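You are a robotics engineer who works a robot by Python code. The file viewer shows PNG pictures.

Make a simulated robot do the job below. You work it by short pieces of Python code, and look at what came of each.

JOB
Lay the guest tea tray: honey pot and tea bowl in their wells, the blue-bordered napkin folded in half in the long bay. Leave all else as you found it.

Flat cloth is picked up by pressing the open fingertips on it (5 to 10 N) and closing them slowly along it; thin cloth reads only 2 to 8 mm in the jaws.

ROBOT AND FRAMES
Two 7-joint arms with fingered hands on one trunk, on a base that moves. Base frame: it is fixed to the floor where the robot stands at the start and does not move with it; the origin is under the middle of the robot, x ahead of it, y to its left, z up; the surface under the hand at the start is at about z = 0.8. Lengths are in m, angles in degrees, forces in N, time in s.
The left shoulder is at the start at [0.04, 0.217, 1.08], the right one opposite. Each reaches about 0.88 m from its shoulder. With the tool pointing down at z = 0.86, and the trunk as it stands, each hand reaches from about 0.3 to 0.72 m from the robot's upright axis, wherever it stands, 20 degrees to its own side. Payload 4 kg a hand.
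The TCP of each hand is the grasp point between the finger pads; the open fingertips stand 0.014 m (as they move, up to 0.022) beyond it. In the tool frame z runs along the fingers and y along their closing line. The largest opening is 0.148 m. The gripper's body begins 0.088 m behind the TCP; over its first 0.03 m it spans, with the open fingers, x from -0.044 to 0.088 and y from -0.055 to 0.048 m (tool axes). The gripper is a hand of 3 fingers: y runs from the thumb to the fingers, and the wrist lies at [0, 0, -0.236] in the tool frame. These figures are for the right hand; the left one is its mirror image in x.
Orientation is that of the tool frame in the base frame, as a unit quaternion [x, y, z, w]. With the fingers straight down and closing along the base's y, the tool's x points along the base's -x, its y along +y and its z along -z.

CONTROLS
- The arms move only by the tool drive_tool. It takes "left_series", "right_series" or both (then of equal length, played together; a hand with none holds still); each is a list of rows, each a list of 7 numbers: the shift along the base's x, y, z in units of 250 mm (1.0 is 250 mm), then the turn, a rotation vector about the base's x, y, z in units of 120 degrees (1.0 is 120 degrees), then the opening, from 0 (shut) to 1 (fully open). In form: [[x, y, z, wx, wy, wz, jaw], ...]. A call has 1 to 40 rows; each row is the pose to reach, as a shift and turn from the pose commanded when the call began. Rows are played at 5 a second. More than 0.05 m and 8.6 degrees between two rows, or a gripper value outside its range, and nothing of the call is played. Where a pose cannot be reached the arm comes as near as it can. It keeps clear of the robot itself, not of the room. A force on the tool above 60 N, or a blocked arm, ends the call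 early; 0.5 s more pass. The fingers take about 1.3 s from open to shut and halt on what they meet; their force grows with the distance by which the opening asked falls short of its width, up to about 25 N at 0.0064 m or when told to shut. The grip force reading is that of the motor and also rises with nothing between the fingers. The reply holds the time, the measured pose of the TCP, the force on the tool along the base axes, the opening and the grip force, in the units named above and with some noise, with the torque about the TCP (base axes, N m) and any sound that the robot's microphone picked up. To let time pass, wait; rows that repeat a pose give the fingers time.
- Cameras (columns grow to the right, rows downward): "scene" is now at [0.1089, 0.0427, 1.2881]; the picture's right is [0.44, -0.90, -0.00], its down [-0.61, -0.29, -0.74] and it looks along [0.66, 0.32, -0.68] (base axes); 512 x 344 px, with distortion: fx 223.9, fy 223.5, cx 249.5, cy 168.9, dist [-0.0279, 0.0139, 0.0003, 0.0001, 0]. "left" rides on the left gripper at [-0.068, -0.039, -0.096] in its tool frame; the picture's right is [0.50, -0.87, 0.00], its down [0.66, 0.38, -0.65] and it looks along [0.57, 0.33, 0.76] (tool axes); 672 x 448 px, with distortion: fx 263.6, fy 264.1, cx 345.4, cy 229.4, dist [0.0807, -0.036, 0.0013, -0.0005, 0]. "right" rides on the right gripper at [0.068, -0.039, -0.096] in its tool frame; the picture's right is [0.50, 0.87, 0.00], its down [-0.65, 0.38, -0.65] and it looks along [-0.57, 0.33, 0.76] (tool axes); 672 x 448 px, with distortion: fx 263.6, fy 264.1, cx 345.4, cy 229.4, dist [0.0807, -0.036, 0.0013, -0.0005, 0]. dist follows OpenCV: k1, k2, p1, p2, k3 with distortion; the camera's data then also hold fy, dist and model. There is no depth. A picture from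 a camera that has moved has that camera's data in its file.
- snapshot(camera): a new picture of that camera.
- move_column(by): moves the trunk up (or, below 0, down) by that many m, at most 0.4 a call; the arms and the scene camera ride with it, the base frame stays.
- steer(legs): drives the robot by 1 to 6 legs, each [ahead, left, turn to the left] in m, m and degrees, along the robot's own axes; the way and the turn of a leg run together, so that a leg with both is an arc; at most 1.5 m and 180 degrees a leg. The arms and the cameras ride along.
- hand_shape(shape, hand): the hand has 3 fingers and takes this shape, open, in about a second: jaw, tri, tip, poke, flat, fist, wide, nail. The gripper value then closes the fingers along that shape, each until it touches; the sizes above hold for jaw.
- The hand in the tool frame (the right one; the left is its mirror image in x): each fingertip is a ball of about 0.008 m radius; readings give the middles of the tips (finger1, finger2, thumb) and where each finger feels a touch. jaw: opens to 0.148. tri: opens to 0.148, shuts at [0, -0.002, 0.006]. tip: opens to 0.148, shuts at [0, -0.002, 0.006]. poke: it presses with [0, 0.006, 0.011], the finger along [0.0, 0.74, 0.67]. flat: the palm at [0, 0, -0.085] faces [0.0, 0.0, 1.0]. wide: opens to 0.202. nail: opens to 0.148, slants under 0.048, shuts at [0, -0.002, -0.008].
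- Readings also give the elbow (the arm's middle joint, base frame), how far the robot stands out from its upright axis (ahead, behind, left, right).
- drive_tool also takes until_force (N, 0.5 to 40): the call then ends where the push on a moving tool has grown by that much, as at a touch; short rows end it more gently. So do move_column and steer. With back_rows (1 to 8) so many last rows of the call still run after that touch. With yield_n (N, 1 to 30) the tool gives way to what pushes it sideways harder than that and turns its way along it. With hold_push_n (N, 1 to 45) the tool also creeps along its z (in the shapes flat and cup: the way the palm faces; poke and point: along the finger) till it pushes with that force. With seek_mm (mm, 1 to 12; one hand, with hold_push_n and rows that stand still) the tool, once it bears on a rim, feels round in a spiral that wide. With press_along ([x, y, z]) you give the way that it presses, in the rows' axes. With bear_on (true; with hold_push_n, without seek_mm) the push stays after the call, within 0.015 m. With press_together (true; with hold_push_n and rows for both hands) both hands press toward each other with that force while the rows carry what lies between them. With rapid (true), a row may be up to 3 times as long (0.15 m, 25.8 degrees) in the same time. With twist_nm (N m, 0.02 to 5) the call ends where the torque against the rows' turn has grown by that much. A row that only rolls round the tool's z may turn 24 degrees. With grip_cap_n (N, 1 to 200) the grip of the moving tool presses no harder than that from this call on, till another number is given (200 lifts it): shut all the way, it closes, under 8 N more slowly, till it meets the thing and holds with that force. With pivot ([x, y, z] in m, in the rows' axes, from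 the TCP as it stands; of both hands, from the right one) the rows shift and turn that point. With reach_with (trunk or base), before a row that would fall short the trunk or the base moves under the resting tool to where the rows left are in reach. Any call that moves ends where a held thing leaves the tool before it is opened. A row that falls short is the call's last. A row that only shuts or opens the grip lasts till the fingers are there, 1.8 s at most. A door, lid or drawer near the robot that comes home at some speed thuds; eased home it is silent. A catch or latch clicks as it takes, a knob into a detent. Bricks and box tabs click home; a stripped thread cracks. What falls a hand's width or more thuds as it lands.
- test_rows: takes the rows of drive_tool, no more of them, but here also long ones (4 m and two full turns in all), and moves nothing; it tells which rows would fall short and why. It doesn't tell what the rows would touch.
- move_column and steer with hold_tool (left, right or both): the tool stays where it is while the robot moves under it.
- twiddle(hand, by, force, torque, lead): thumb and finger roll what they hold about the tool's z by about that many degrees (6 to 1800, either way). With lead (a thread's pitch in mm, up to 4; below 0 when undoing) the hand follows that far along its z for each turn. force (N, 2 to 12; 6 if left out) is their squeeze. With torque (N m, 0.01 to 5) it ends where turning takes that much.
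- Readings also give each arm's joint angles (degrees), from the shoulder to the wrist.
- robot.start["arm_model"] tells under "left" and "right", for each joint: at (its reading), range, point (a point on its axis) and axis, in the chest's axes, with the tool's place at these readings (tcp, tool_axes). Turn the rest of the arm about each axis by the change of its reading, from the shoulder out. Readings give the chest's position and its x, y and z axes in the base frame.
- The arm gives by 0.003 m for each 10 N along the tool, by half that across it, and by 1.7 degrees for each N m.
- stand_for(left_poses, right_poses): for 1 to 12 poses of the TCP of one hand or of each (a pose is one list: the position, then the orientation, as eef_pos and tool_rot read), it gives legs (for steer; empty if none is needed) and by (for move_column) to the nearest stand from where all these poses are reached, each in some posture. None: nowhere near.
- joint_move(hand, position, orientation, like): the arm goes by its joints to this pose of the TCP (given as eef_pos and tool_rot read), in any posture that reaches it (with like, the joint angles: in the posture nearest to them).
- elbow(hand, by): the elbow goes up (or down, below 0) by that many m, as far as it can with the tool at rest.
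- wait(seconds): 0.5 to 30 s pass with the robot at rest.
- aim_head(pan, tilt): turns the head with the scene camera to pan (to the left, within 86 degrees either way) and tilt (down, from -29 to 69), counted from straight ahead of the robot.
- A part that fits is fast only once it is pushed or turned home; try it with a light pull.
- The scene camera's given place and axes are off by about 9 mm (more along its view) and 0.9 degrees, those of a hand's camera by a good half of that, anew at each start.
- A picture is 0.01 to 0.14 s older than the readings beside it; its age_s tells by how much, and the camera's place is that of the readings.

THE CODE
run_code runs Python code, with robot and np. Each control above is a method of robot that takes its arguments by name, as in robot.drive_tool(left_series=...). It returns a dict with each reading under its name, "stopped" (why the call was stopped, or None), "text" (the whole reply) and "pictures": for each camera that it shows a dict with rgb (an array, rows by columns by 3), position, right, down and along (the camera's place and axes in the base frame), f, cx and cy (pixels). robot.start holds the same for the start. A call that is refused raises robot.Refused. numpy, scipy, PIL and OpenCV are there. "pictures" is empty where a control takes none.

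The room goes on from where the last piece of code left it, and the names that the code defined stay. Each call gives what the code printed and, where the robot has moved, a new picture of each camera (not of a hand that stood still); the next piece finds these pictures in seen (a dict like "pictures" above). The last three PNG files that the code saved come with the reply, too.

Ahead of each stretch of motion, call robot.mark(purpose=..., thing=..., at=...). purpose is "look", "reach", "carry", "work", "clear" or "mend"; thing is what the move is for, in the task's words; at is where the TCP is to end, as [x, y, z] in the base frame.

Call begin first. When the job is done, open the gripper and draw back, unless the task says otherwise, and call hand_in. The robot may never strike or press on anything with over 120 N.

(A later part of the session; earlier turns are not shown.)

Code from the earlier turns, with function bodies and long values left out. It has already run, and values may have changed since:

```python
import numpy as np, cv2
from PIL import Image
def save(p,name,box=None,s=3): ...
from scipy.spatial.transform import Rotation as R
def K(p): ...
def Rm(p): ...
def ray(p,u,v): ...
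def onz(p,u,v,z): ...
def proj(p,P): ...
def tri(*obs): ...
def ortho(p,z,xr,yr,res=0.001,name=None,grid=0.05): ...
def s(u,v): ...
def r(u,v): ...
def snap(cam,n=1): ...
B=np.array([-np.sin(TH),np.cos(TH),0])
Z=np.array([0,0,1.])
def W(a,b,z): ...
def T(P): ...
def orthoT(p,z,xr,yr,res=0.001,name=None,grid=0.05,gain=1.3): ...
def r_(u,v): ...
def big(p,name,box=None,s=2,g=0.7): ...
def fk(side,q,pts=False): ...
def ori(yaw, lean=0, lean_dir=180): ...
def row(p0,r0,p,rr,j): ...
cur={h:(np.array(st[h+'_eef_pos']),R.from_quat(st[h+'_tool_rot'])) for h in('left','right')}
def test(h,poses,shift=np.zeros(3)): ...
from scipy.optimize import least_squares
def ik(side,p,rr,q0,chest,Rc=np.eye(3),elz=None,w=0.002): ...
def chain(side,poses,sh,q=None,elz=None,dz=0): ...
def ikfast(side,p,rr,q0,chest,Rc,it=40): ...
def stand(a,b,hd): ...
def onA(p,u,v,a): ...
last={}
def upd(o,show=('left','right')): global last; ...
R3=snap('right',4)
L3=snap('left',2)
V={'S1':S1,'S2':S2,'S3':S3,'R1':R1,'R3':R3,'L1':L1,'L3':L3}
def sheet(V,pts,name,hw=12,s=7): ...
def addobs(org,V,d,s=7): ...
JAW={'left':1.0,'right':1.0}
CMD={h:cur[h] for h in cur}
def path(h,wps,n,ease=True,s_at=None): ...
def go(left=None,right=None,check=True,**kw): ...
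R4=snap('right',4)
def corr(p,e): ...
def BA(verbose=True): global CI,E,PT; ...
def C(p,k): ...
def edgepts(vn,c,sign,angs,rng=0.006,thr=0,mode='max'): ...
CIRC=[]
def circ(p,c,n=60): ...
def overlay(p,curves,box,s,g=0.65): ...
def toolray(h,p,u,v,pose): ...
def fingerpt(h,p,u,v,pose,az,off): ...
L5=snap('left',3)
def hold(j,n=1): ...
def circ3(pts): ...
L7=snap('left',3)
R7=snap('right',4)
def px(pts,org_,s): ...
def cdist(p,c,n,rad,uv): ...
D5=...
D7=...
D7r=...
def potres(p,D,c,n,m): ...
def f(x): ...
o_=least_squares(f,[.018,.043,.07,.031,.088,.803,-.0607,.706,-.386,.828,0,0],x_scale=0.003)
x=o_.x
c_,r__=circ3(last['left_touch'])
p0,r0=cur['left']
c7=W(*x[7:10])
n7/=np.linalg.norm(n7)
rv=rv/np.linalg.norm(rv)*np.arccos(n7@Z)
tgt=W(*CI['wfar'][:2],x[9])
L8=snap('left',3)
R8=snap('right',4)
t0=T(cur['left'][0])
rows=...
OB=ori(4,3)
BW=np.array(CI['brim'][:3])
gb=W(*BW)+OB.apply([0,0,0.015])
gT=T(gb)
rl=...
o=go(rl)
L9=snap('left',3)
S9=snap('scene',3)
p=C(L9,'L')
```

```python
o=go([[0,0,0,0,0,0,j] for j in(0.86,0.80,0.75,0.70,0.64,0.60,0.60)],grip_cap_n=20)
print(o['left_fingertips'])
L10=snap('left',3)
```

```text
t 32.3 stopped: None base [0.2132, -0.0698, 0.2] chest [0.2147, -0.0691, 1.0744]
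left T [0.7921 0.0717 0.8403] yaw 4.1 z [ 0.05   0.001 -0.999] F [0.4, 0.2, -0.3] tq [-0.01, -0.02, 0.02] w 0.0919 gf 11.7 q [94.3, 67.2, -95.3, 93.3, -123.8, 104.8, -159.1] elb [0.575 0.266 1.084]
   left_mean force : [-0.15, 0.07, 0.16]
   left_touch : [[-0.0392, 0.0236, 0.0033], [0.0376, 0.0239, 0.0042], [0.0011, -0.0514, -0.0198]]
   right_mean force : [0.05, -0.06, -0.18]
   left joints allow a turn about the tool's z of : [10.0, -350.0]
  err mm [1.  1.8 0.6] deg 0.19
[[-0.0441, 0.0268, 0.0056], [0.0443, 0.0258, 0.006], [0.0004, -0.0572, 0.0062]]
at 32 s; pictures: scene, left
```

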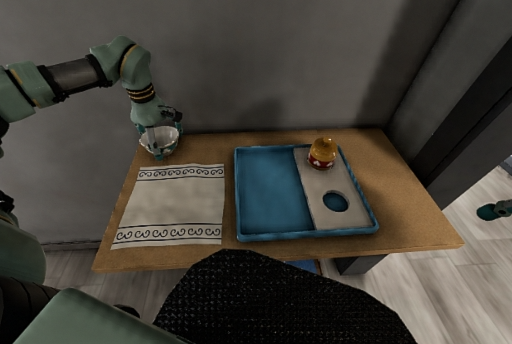

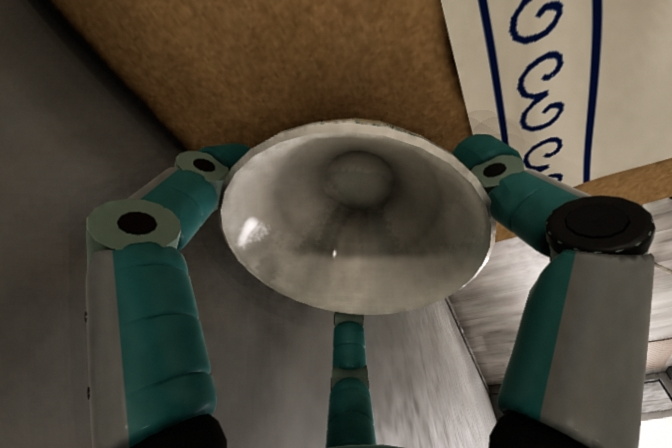

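```python
big(L10,'a.png',(150,80,560,350),3.2)
R10=snap('right',4);big(R10,'b.png',(380,350,480,448),9)
S10=snap('scene',4);big(S10,'c.png',(120,100,200,180),11)
```

```text
at 32 s; pictures: a.png, b.png, c.png
```

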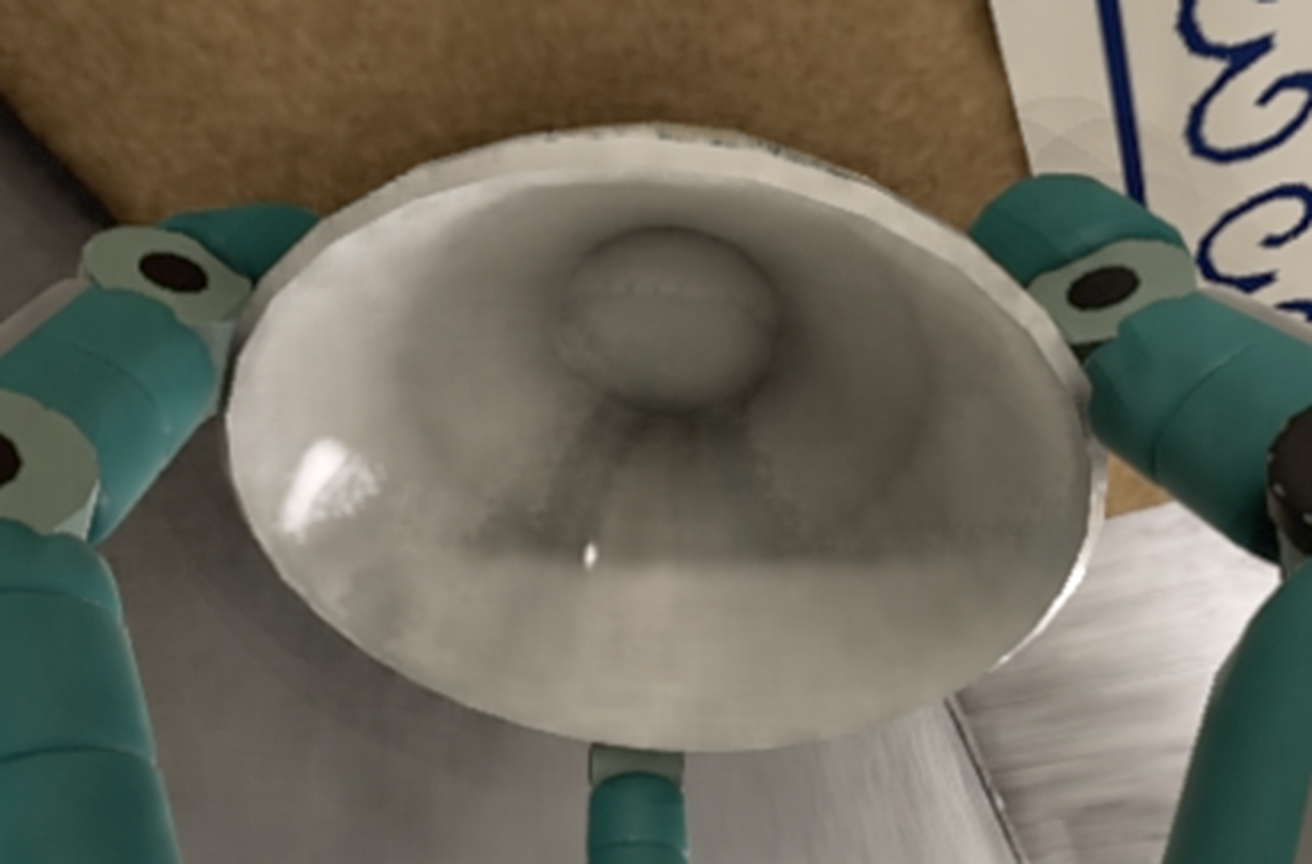

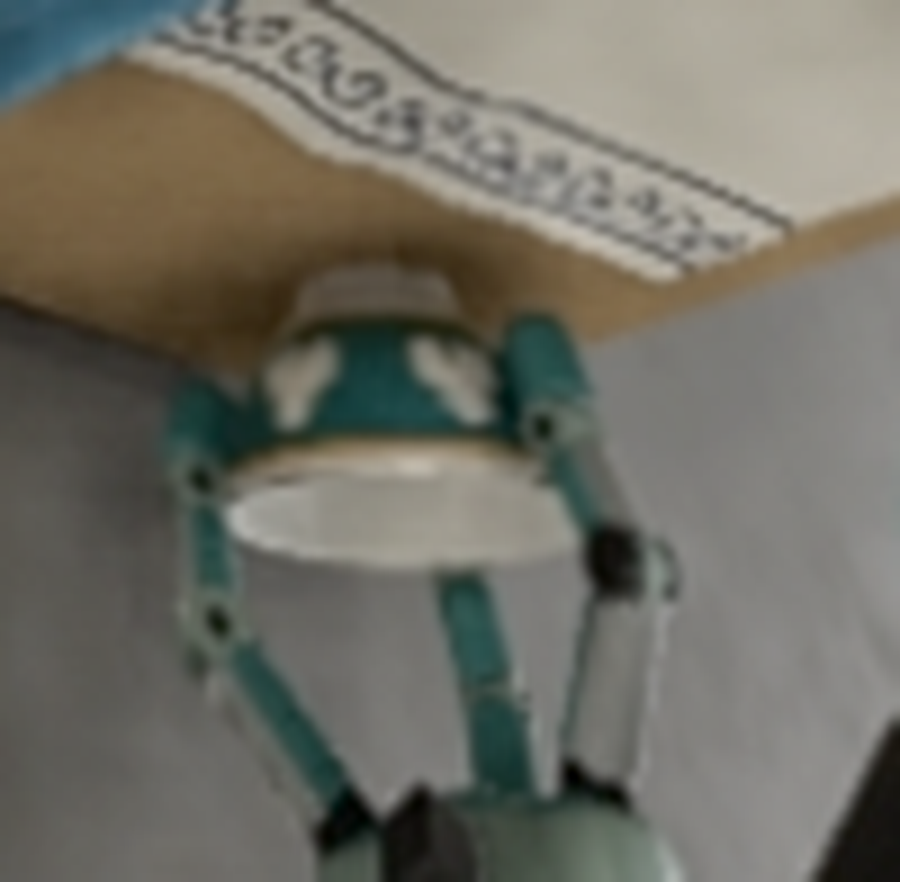

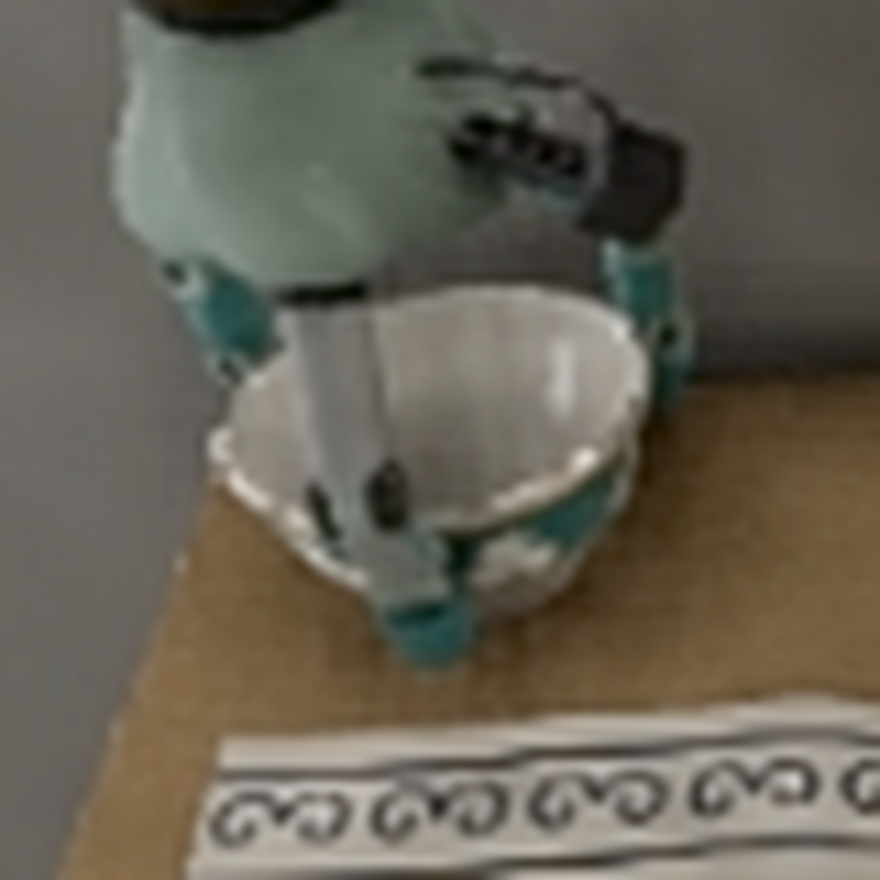

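```python
CMD['left']=cur['left']
WN=np.array(CI['wnear'][:2]);hov=W(WN[0],WN[1],.868);OV=ori(4,0)
rl=path('left',[(W(.784,.066,.872),None,None),(W(.69,-.06,.895),None,None),(W(.595,-.26,.895),OV,None),(W(WN[0]+.002,WN[1]+.015,.886),OV,None),(hov,OV,None)],24)
robot.mark(purpose='carry',thing='tea bowl',at=list(W(*WN,.843)))
o=go(rl);print(o['left_fingertips'])
L11=snap('left',3);R11=snap('right',4);S11=snap('scene',4)
big(L11,'a.png',(150,80,560,350),3.2);big(R11,'b.png',(280,240,400,360),8);big(S11,'c.png',(295,160,385,240),11)
```

```text
t 38.7 stopped: None base [0.2132, -0.0698, 0.2] chest [0.2159, -0.0719, 1.0799]
left T [ 0.5701 -0.3861  0.8677] yaw 3.8 z [ 0.001 -0.004 -1.   ] F [-0.1, 0.8, -1.0] tq [0.01, 0.0, -0.01] w 0.0894 gf 2.2 q [90.5, 5.3, -85.9, 90.3, -127.9, 115.0, -105.6] elb [ 0.624 -0.108  1.085]
   left_touch : [[-0.039, 0.0236, 0.0029], [0.0385, 0.0237, 0.0035], [0.0013, -0.0494, -0.0176]]
   left joints allow a turn about the tool's z of : [70.0, -300.0]
  err mm [-0.5 -0.8 -0.3] deg 0.34
[[-0.0434, 0.0257, 0.005], [0.0433, 0.0267, 0.0064], [0.0001, -0.0542, 0.0051]]
at 39 s; pictures: scene, left, a.png, b.png, c.png
```

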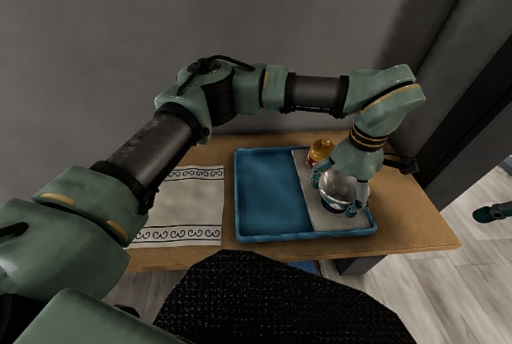

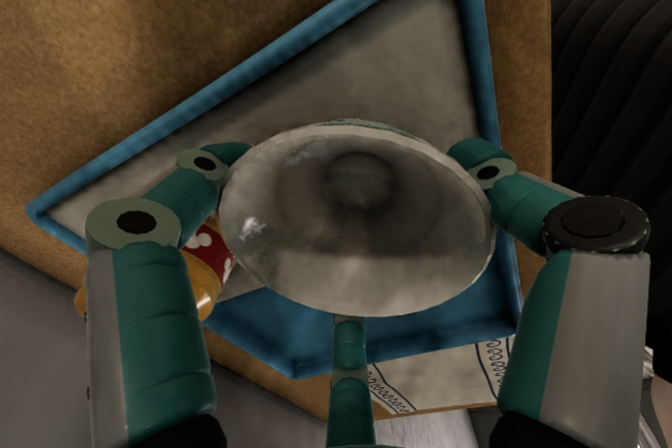

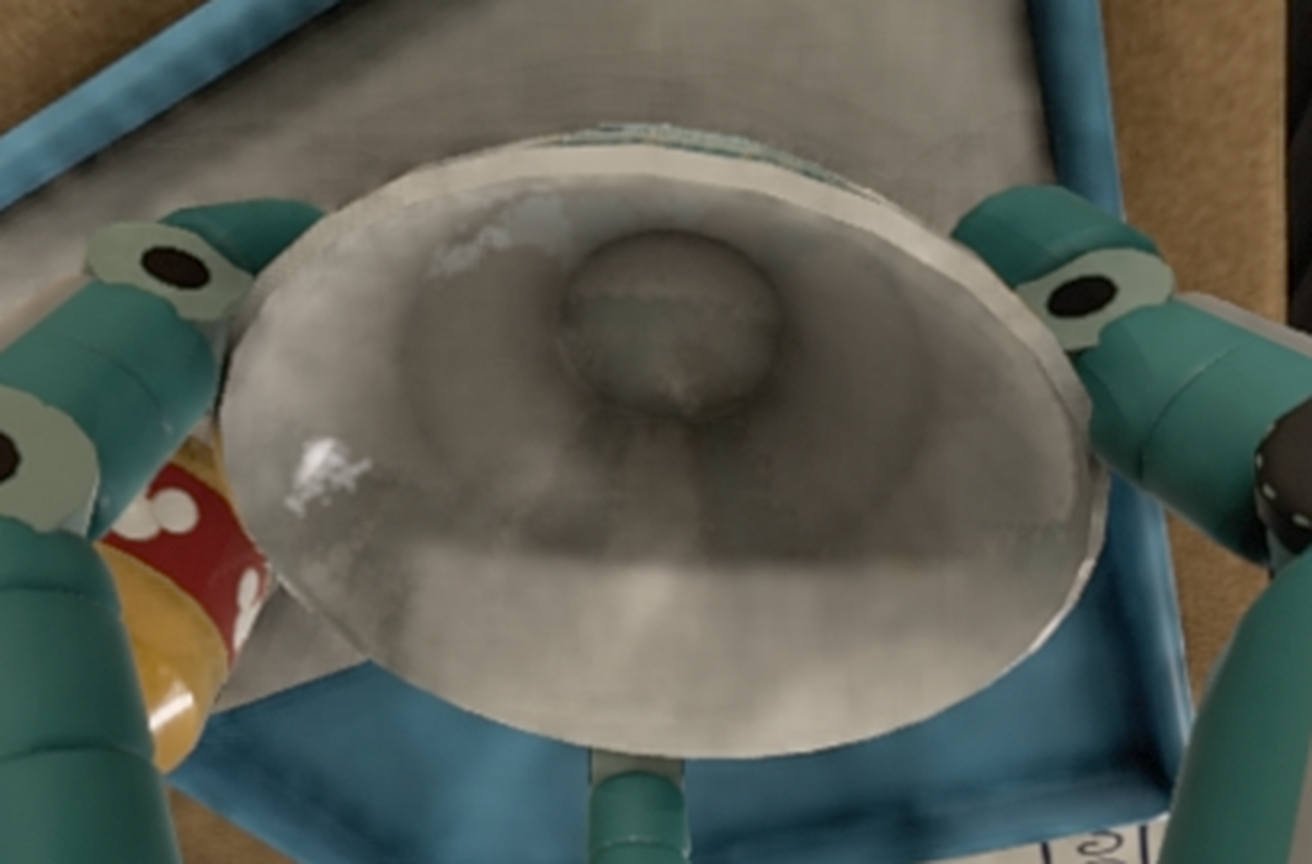

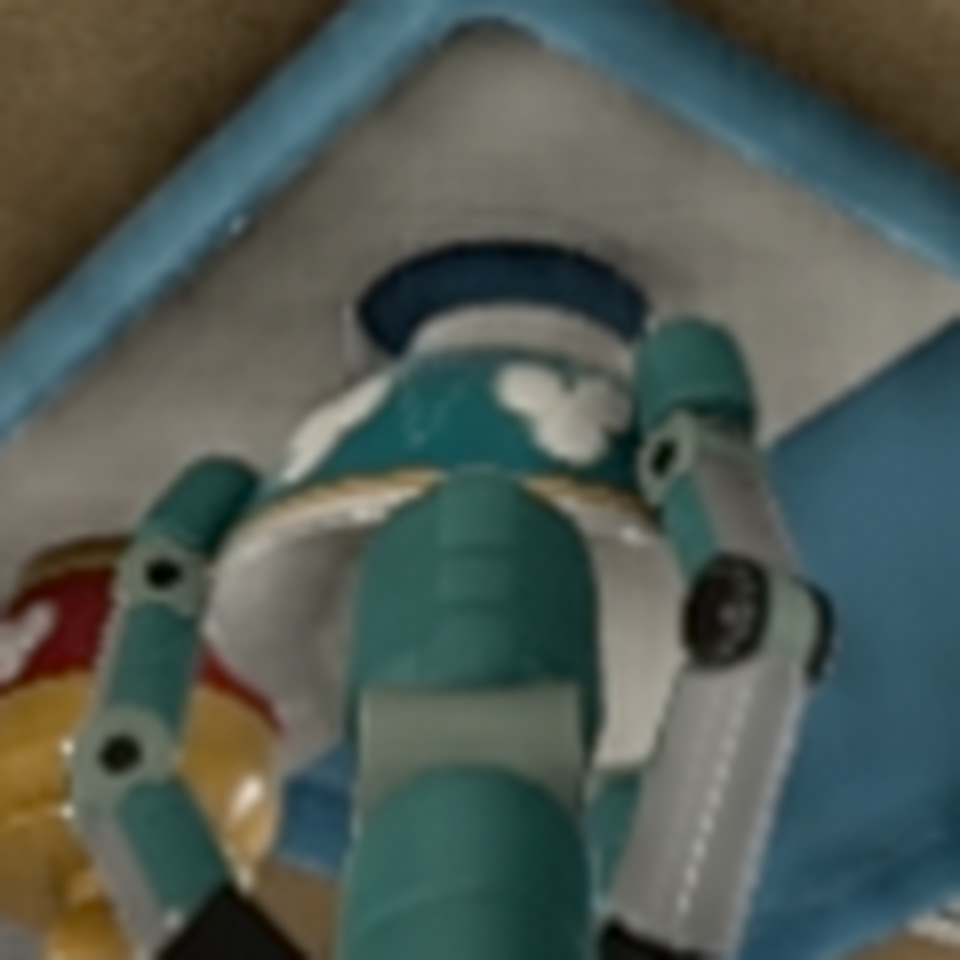

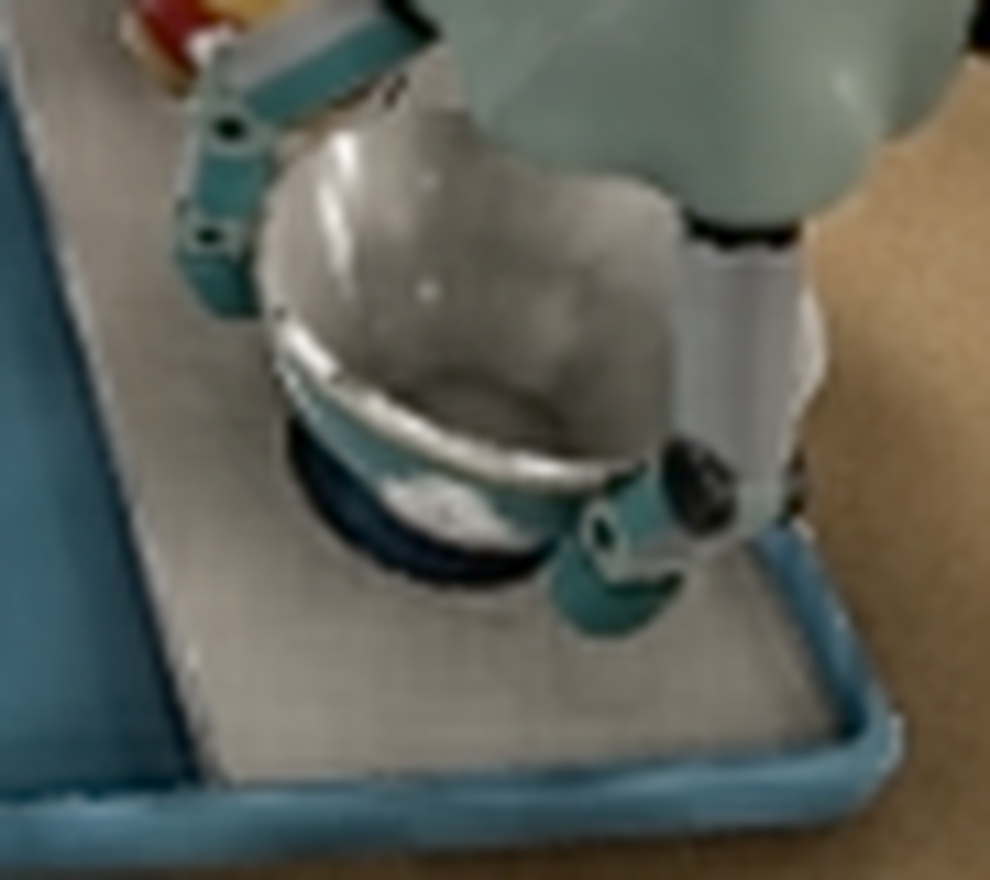

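```python
B9=dict(rim=px([(283,375),(315,270),(410,182),(520,139),(620,128),(720,140),(850,205),(925,295),(947,380),(915,490),(830,570),(720,618),(620,629),(500,614),(380,555),(305,460)],(100,50),2.4),
 inn=px([(525,305),(555,252),(610,232),(665,250),(692,300),(665,355),(612,378),(550,355)],(100,50),2.4))
B11=dict(rim=px([(220,420),(232,340),(300,235),(410,172),(530,147),(650,143),(780,165),(880,200),(1000,275),(1085,385),(1107,490),(1080,595),(1000,680),(870,740),(720,759),(560,742),(420,692),(290,590)],(150,80),3.2),
 inn=px([(558,320),(600,250),(670,230),(750,255),(783,325),(750,395),(685,420),(600,395)],(150,80),3.2))
foot=px([(415,325),(450,310),(510,304),(570,314),(620,340)],(280,240),8)
def f(x):
    hr,rr,hi,ri=x[:4];c9=W(x[4],x[5],.799);c=W(*x[6:9]);n=W(x[9],x[10],1);n/=np.linalg.norm(n)
    p9=C(L9,'L');p11=C(L11,'L')
    return np.r_[cdist(p9,c9+hr*Z,Z,rr,B9['rim']),cdist(p9,c9+hi*Z,Z,ri,B9['inn']),cdist(p11,c+hr*n,n,rr,B11['rim']),cdist(p11,c+hi*n,n,ri,B11['inn']),
       cdist(C(R11,'R'),c,n,x[11],foot),(rr-.0555)/.0005,(x[4]-.7903)/.001,(x[5]-.07)/.001,(x[11]-.024)/.002]
o_=least_squares(f,[.056,.0555,.012,.018,.79,.07,.57,-.385,.83,0,0,.024],x_scale=0.003);xb=o_.x
print(xb,'rms',np.sqrt(np.mean(o_.fun**2)),'tilt',np.degrees(xb[9:11]),'well',CI['wnear'])
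```

```text
[ 0.058   0.0557  0.0074  0.0197  0.7907  0.0692  0.5637 -0.386   0.8302
  0.1437  0.0072  0.024 ] rms 0.8193399146200919 tilt [8.231 0.415] well [ 0.5706 -0.3853  0.8187  0.0321]
at 39 s; pictures: none, as the robot has not moved
```

```python
ims=[]
for z in(0.822,0.83):
    ims.append(np.hstack([orthoT(C(p_,k),z,(0.46,0.56),(-0.49,-0.30),0.0005,grid=0.02,gain=1.6) for p_,k in((S9,'S'),(R4,'R'),(L11,'L'))]))
for z in(0.822,0.83):
    ims.append(np.hstack([orthoT(C(p_,k),z,(0.70,0.80),(-0.31,-0.12),0.0005,grid=0.02,gain=1.6) for p_,k in((S9,'S'),(R3,'R'),(L8,'L'))]))
Image.fromarray(np.vstack(ims)).save('a.png')
```

```text
at 39 s; pictures: a.png
```

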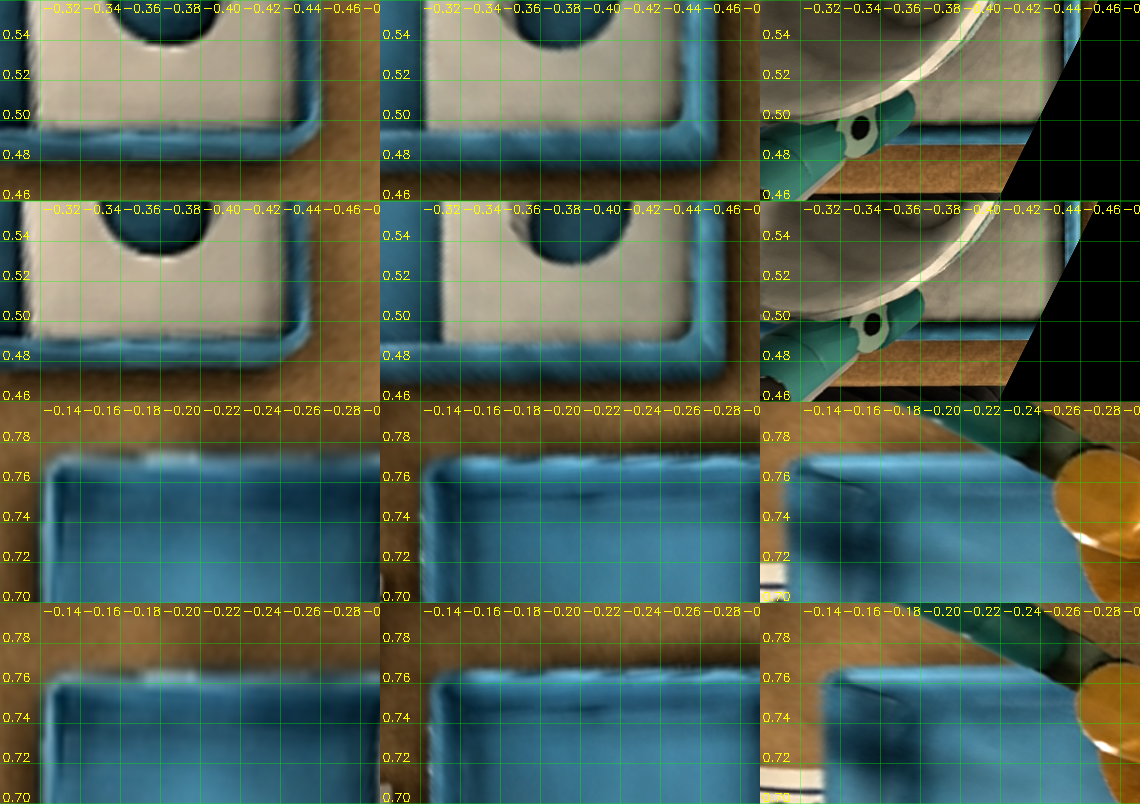

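```python
CMD['left']=cur['left'];p0,r0=cur['left']
c7=W(*xb[6:9]);n7=W(xb[9],xb[10],1);n7/=np.linalg.norm(n7)
rv=np.cross(n7,Z);rv=rv/np.linalg.norm(rv)*np.radians(4.5)
tgt=W(*CI['wnear'][:2],xb[8])
rows=[]
for u,dz in[(.3,-.002),(.65,-.006),(.9,-.0105),(1,-.015),(1,-.019),(1,-.022),(1,-.0242),(1,-.0258)]:
    dR=R.from_rotvec(rv*u);p=c7+(tgt-c7)*u+dz*Z+dR.apply(p0-c7);rows.append([float(v) for v in row(p0,r0,p,dR*r0,JAW['left'])])
print(T(p))
o=go(rows,until_force=3);print(o['left_fingertips'])
L12=snap('left',3);R12=snap('right',4)
big(L12,'a.png',(150,80,560,350),3.2);big(R12,'b.png',(280,240,400,360),8)
```

```text
[ 0.5741 -0.3855  0.8423]
t 40.9 stopped: None base [0.2132, -0.0698, 0.2] chest [0.2157, -0.0719, 1.08]
left T [ 0.5726 -0.3851  0.842 ] yaw 3.9 z [ 0.083 -0.    -0.997] F [-1.1, 0.3, -0.3] tq [0.01, 0.0, 0.05] w 0.0889 gf 0.2 q [89.3, 4.7, -89.3, 92.6, -132.3, 113.0, -101.8] elb [ 0.625 -0.112  1.077]
   left_touch : [None, [0.0363, 0.0227, 0.0025], [0.0017, -0.0504, -0.0193]]
   left joints allow a turn about the tool's z of : [80.0, -290.0]
  err mm [-1.5  0.3 -0.3] deg 0.26
[[-0.0434, 0.0257, 0.005], [0.0433, 0.0267, 0.0064], [0.0001, -0.0542, 0.0051]]
at 41 s; pictures: scene, left, a.png, b.png
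```

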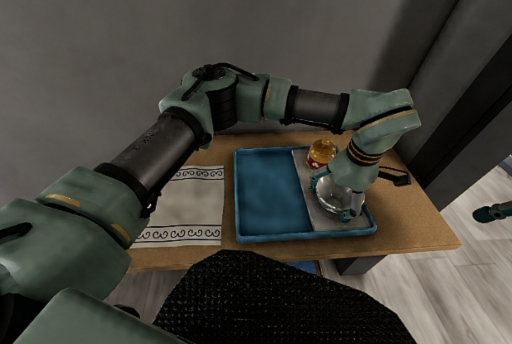

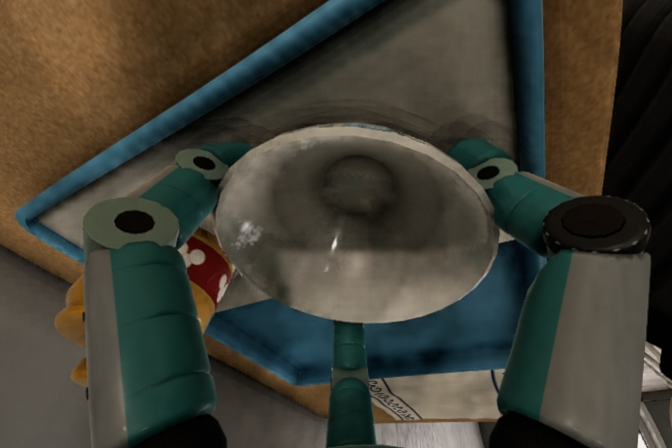

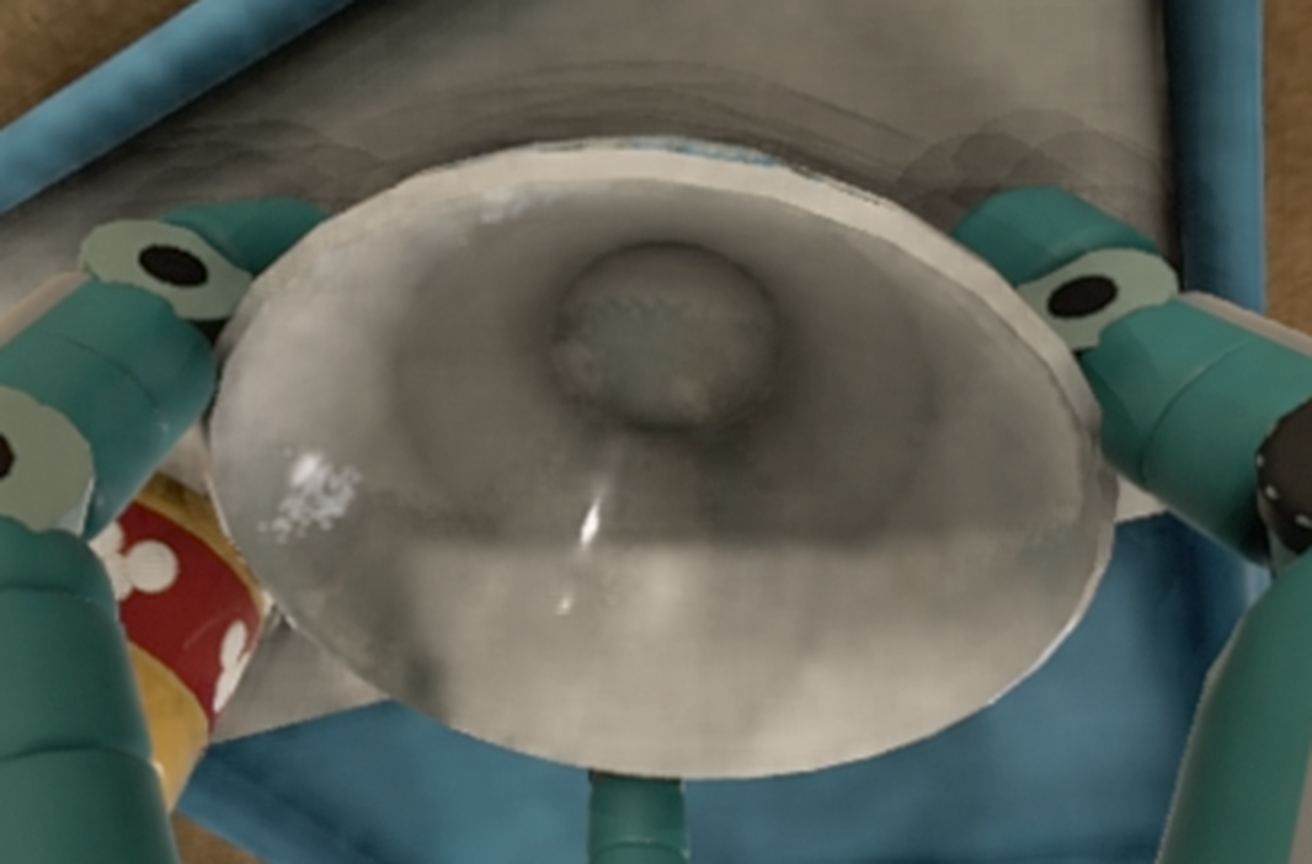

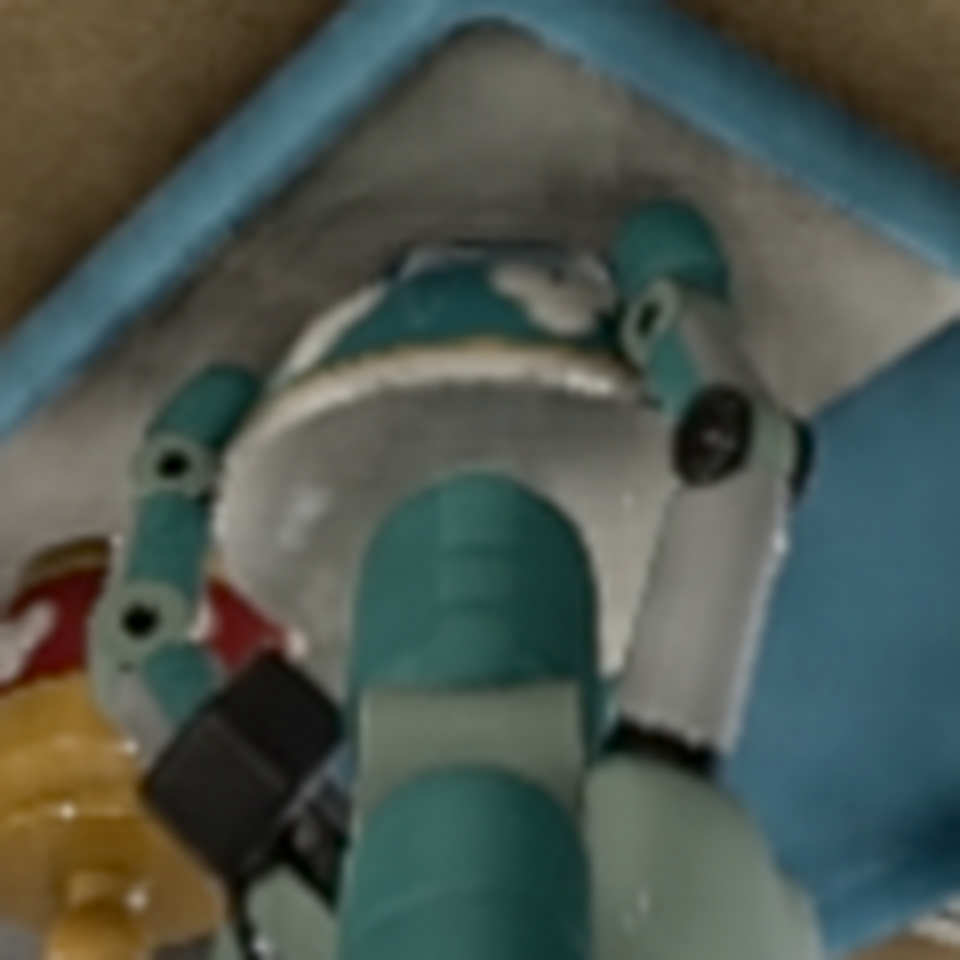

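```python
qL=np.array([110,55,-110,105,-115,95,-70.]);qR=np.array([95,0,-90,95,-125,110,120.]);Q0={'left':qL,'right':qR}
res=[]
for a_ in(0.13,0.17,0.19):
 for hd in(-16,-12,-8,-4,0,4):
  for b in(-0.19,-0.16,-0.13,-0.10,-0.07):
    c,Rc=stand(a_,b,hd)
    def m(h,p,o): return int(ikfast(h,p,o,Q0[h],c,Rc,20)[1])
    ms=[m('right',W(.497,.011,.813),ori(120)),m('right',W(.505,.011,.94),ori(120)),m('left',W(.742,-.285,.835),ori(60,6,90)),m('right',W(.52,-.285,.835),ori(120,6,90))]
    res.append((min(ms),a_,hd,b,ms))
res.sort(reverse=True)
for r_ in res[:14]: print(r_)
big(L9,'a.png',(420,0,672,250),4)
orthoT(C(L3,'L'),0.801,(0.46,0.75),(-0.14,0.16),0.0003,'b.png',grid=0,gain=1.4)
```

```text
(11, 0.19, -12, -0.07, [11, 12, 15, 15])
(11, 0.17, -12, -0.07, [11, 12, 11, 19])
(10, 0.19, -8, -0.1, [10, 11, 14, 12])
(10, 0.17, -8, -0.1, [10, 11, 11, 17])
(9, 0.19, -4, -0.13, [9, 10, 14, 11])
(9, 0.17, 0, -0.16, [9, 9, 10, 14])
(9, 0.17, -4, -0.13, [9, 10, 11, 15])
(8, 0.19, 0, -0.16, [8, 9, 13, 10])
(8, 0.17, 4, -0.19, [8, 9, 9, 13])
(8, 0.17, -16, -0.07, [8, 8, 19, 23])
(7, 0.19, 4, -0.19, [7, 8, 12, 9])
(7, 0.19, 0, -0.13, [12, 13, 7, 8])
(7, 0.19, -4, -0.1, [13, 14, 7, 9])
(7, 0.19, -8, -0.07, [14, 15, 7, 12])
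at 41 s; pictures: a.png, b.png
```

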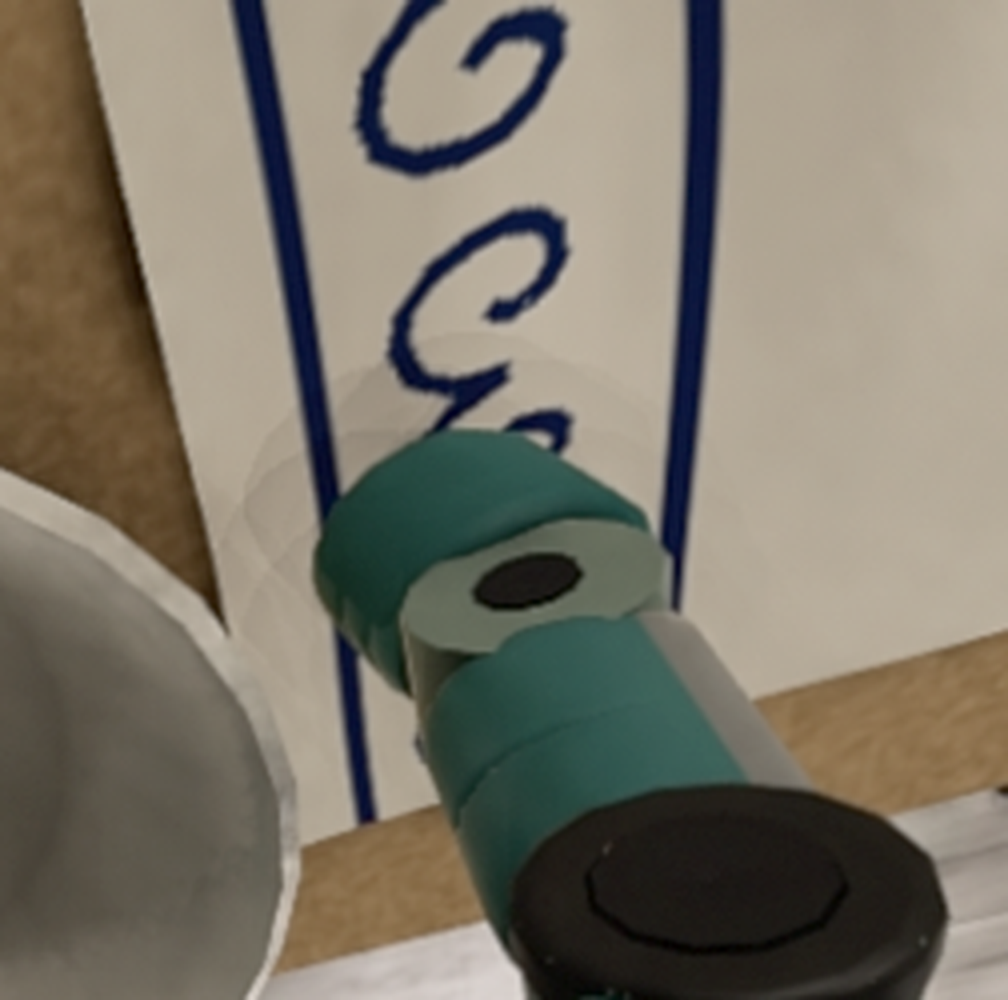

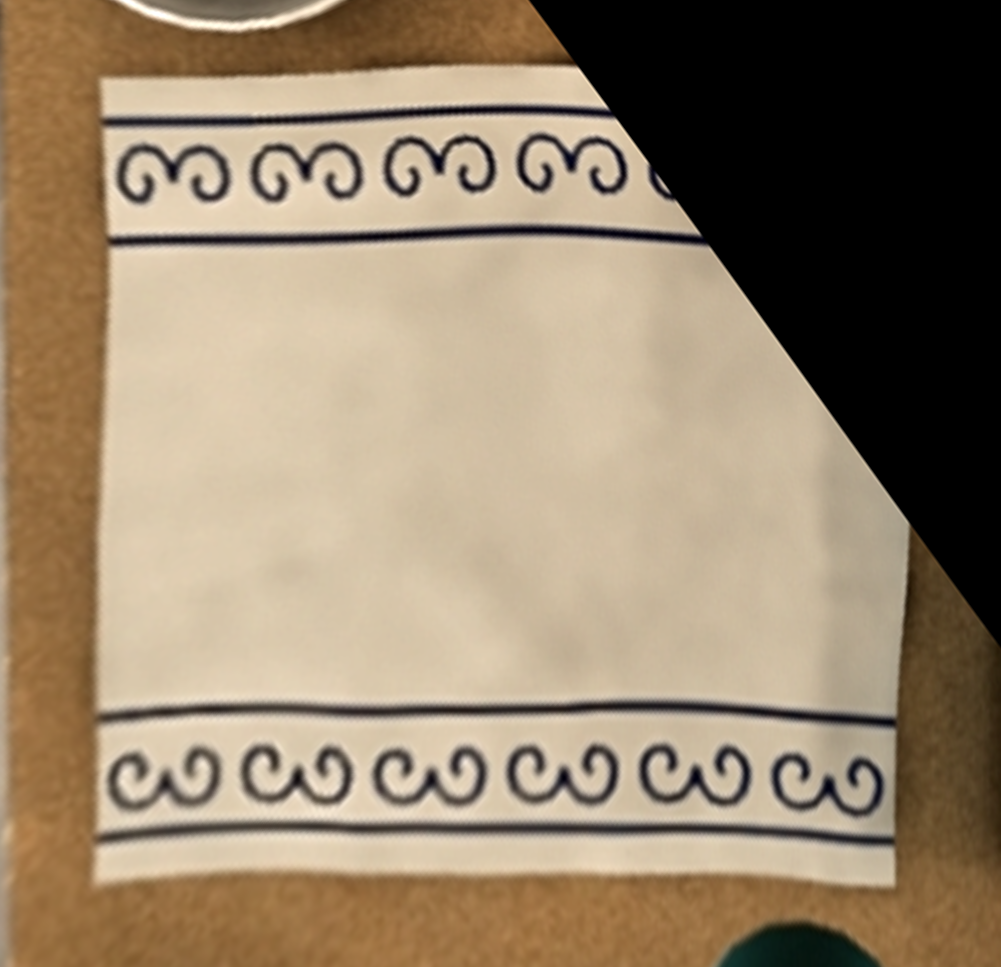

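```python
CMD['left']=cur['left'];p0,r0=cur['left'];t0=T(p0)
robot.mark(purpose='clear',thing='tea bowl',at=list(W(t0[0],t0[1],.91)))
rows=[]
for da,dz,j,u in[(0,0,.67,0),(0,.001,.75,0),(0,.003,.83,.1),(-.001,.006,.90,.3),(-.002,.015,.92,.6),(-.002,.03,.92,.9),(-.002,.048,.92,1),(-.002,.062,.92,1),(-.002,.07,.92,1)]:
    rr=R.from_rotvec((OV*r0.inv()).as_rotvec()*u)*r0;rows.append([float(v) for v in row(p0,r0,p0+W(da,0,dz),rr,j)])
o=go(rows,grip_cap_n=200)
def steer_to(a,b,hd):
    x_,y_,h_=last['robot x, y, heading'];d=W(a,b,0)[:2]-[x_,y_];dh=hd+23.7-h_
    m=np.radians(h_+dh/2);v=np.array([np.cos(m)*d[0]+np.sin(m)*d[1],-np.sin(m)*d[0]+np.cos(m)*d[1]])
    return [[float(v[0]),float(v[1]),float(dh)]]
legs=steer_to(.170,-.10,-8);print(legs)
robot.mark(purpose='reach',thing='napkin',at=list(W(.62,-.22,.91)))
o=robot.steer(legs=legs);upd(o);print(T([*o['robot x, y, heading'][:2],0]),o['robot x, y, heading'][2]-23.7)
S13=snap('scene',4);L13=snap('left',3);R13=snap('right',3);big(S13,'a.png',None,2.5)
```

```text
t 44.0 stopped: None base [0.2132, -0.0698, 0.2] chest [0.2156, -0.0719, 1.0832]
left T [ 0.5701 -0.385   0.912 ] yaw 3.9 z [-0.006  0.005 -1.   ] F [0.0, -0.4, 0.2] tq [0.0, 0.0, 0.01] w 0.136 gf 0.1 q [94.9, 5.0, -84.3, 88.7, -125.2, 118.4, -108.4] elb [ 0.624 -0.107  1.118]
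   left joints allow a turn about the tool's z of : [70.0, -300.0]
  err mm [-0.5  0.1  0. ] deg 0.49
[[-0.010735570569592547, 0.04851596741811943, 15.5]]
t 45.7 stopped: None base [0.1942, -0.0233, 15.8] chest [0.1979, -0.0228, 1.0837]
left T [ 0.6232 -0.2162  0.9126] yaw 19.6 z [-0.004  0.002 -1.   ] F [-0.6, -0.9, 0.5] tq [0.02, -0.06, 0.0] w 0.136 gf 0.0 q [94.9, 5.1, -84.3, 88.7, -125.2, 118.5, -108.4] elb [0.6   0.064 1.117]
right T [ 0.4644 -0.4427  1.0015] yaw 115.5 z [ 0.002  0.    -1.   ] F [0.2, 1.1, 0.0] tq [0.0, 0.02, 0.01] w 0.148 gf 0.1 q [123.9, 64.7, -98.0, 128.2, -107.0, 122.4, 78.8] elb [ 0.289 -0.654  1.183]
[ 0.1685 -0.0994  0.    ] -7.899999999999999
at 46 s; pictures: scene, right, left, a.png
```

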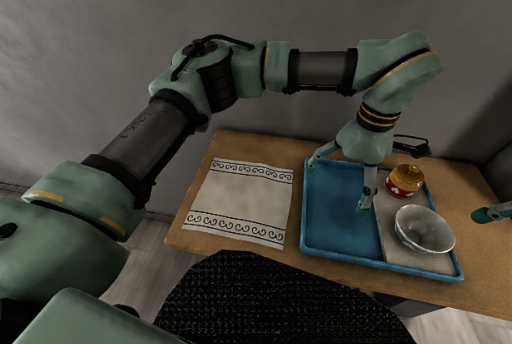

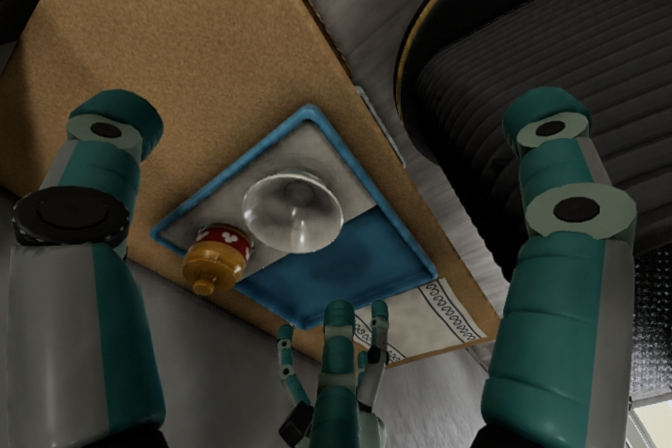

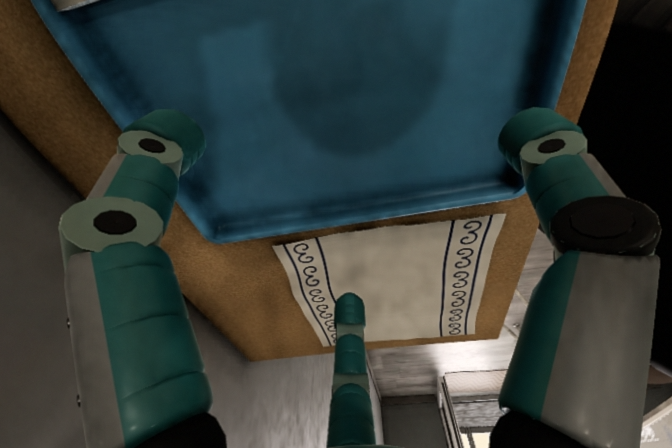

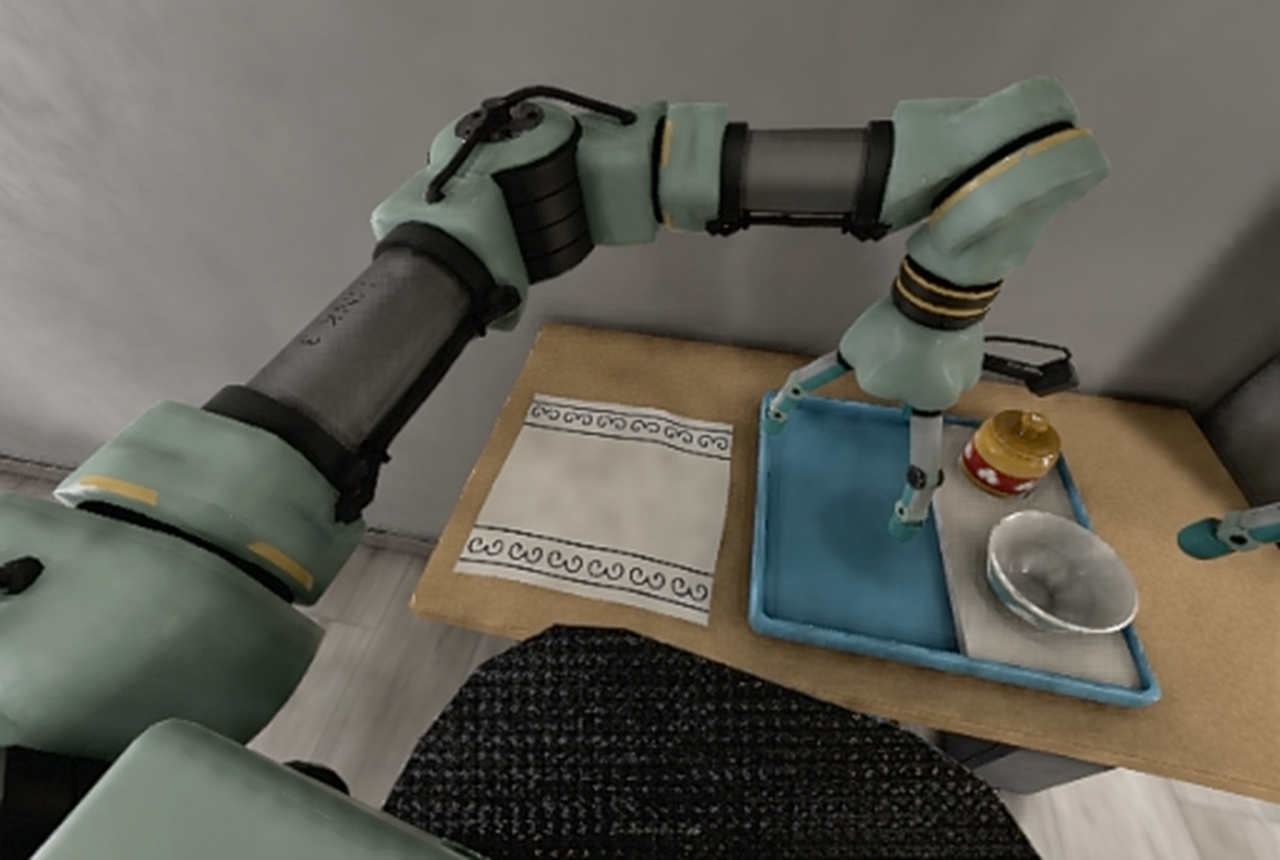

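```python
ims=[]
for p_,k,hw in((R13,'R',65),(S13,'S',45)):
    p=C(p_,k);u,v=proj(p,W(*WN,0.85))[0].astype(int)
    ims.append(overlay(p,[circ(p,(*WN,0.8045+0.057,0.0557))],(u-hw,v-hw,u+hw,v+hw),300/hw)[:598,:598])
Image.fromarray(np.hstack(ims)).save('a.png')
orthoT(C(S13,'S'),0.801,(0.44,0.80),(-0.36,0.17),0.0004,'b.png',grid=0.02)
ims=[orthoT(C(p_,k),0.8045,(0.47,0.80),(-0.34,-0.12),0.0005,grid=0.02,gain=1.8) for p_,k in((L13,'L'),(R13,'R'),(R3,'R'))]
Image.fromarray(np.hstack(ims)).save('c.png')
```

```text
at 46 s; pictures: a.png, b.png, c.png
```

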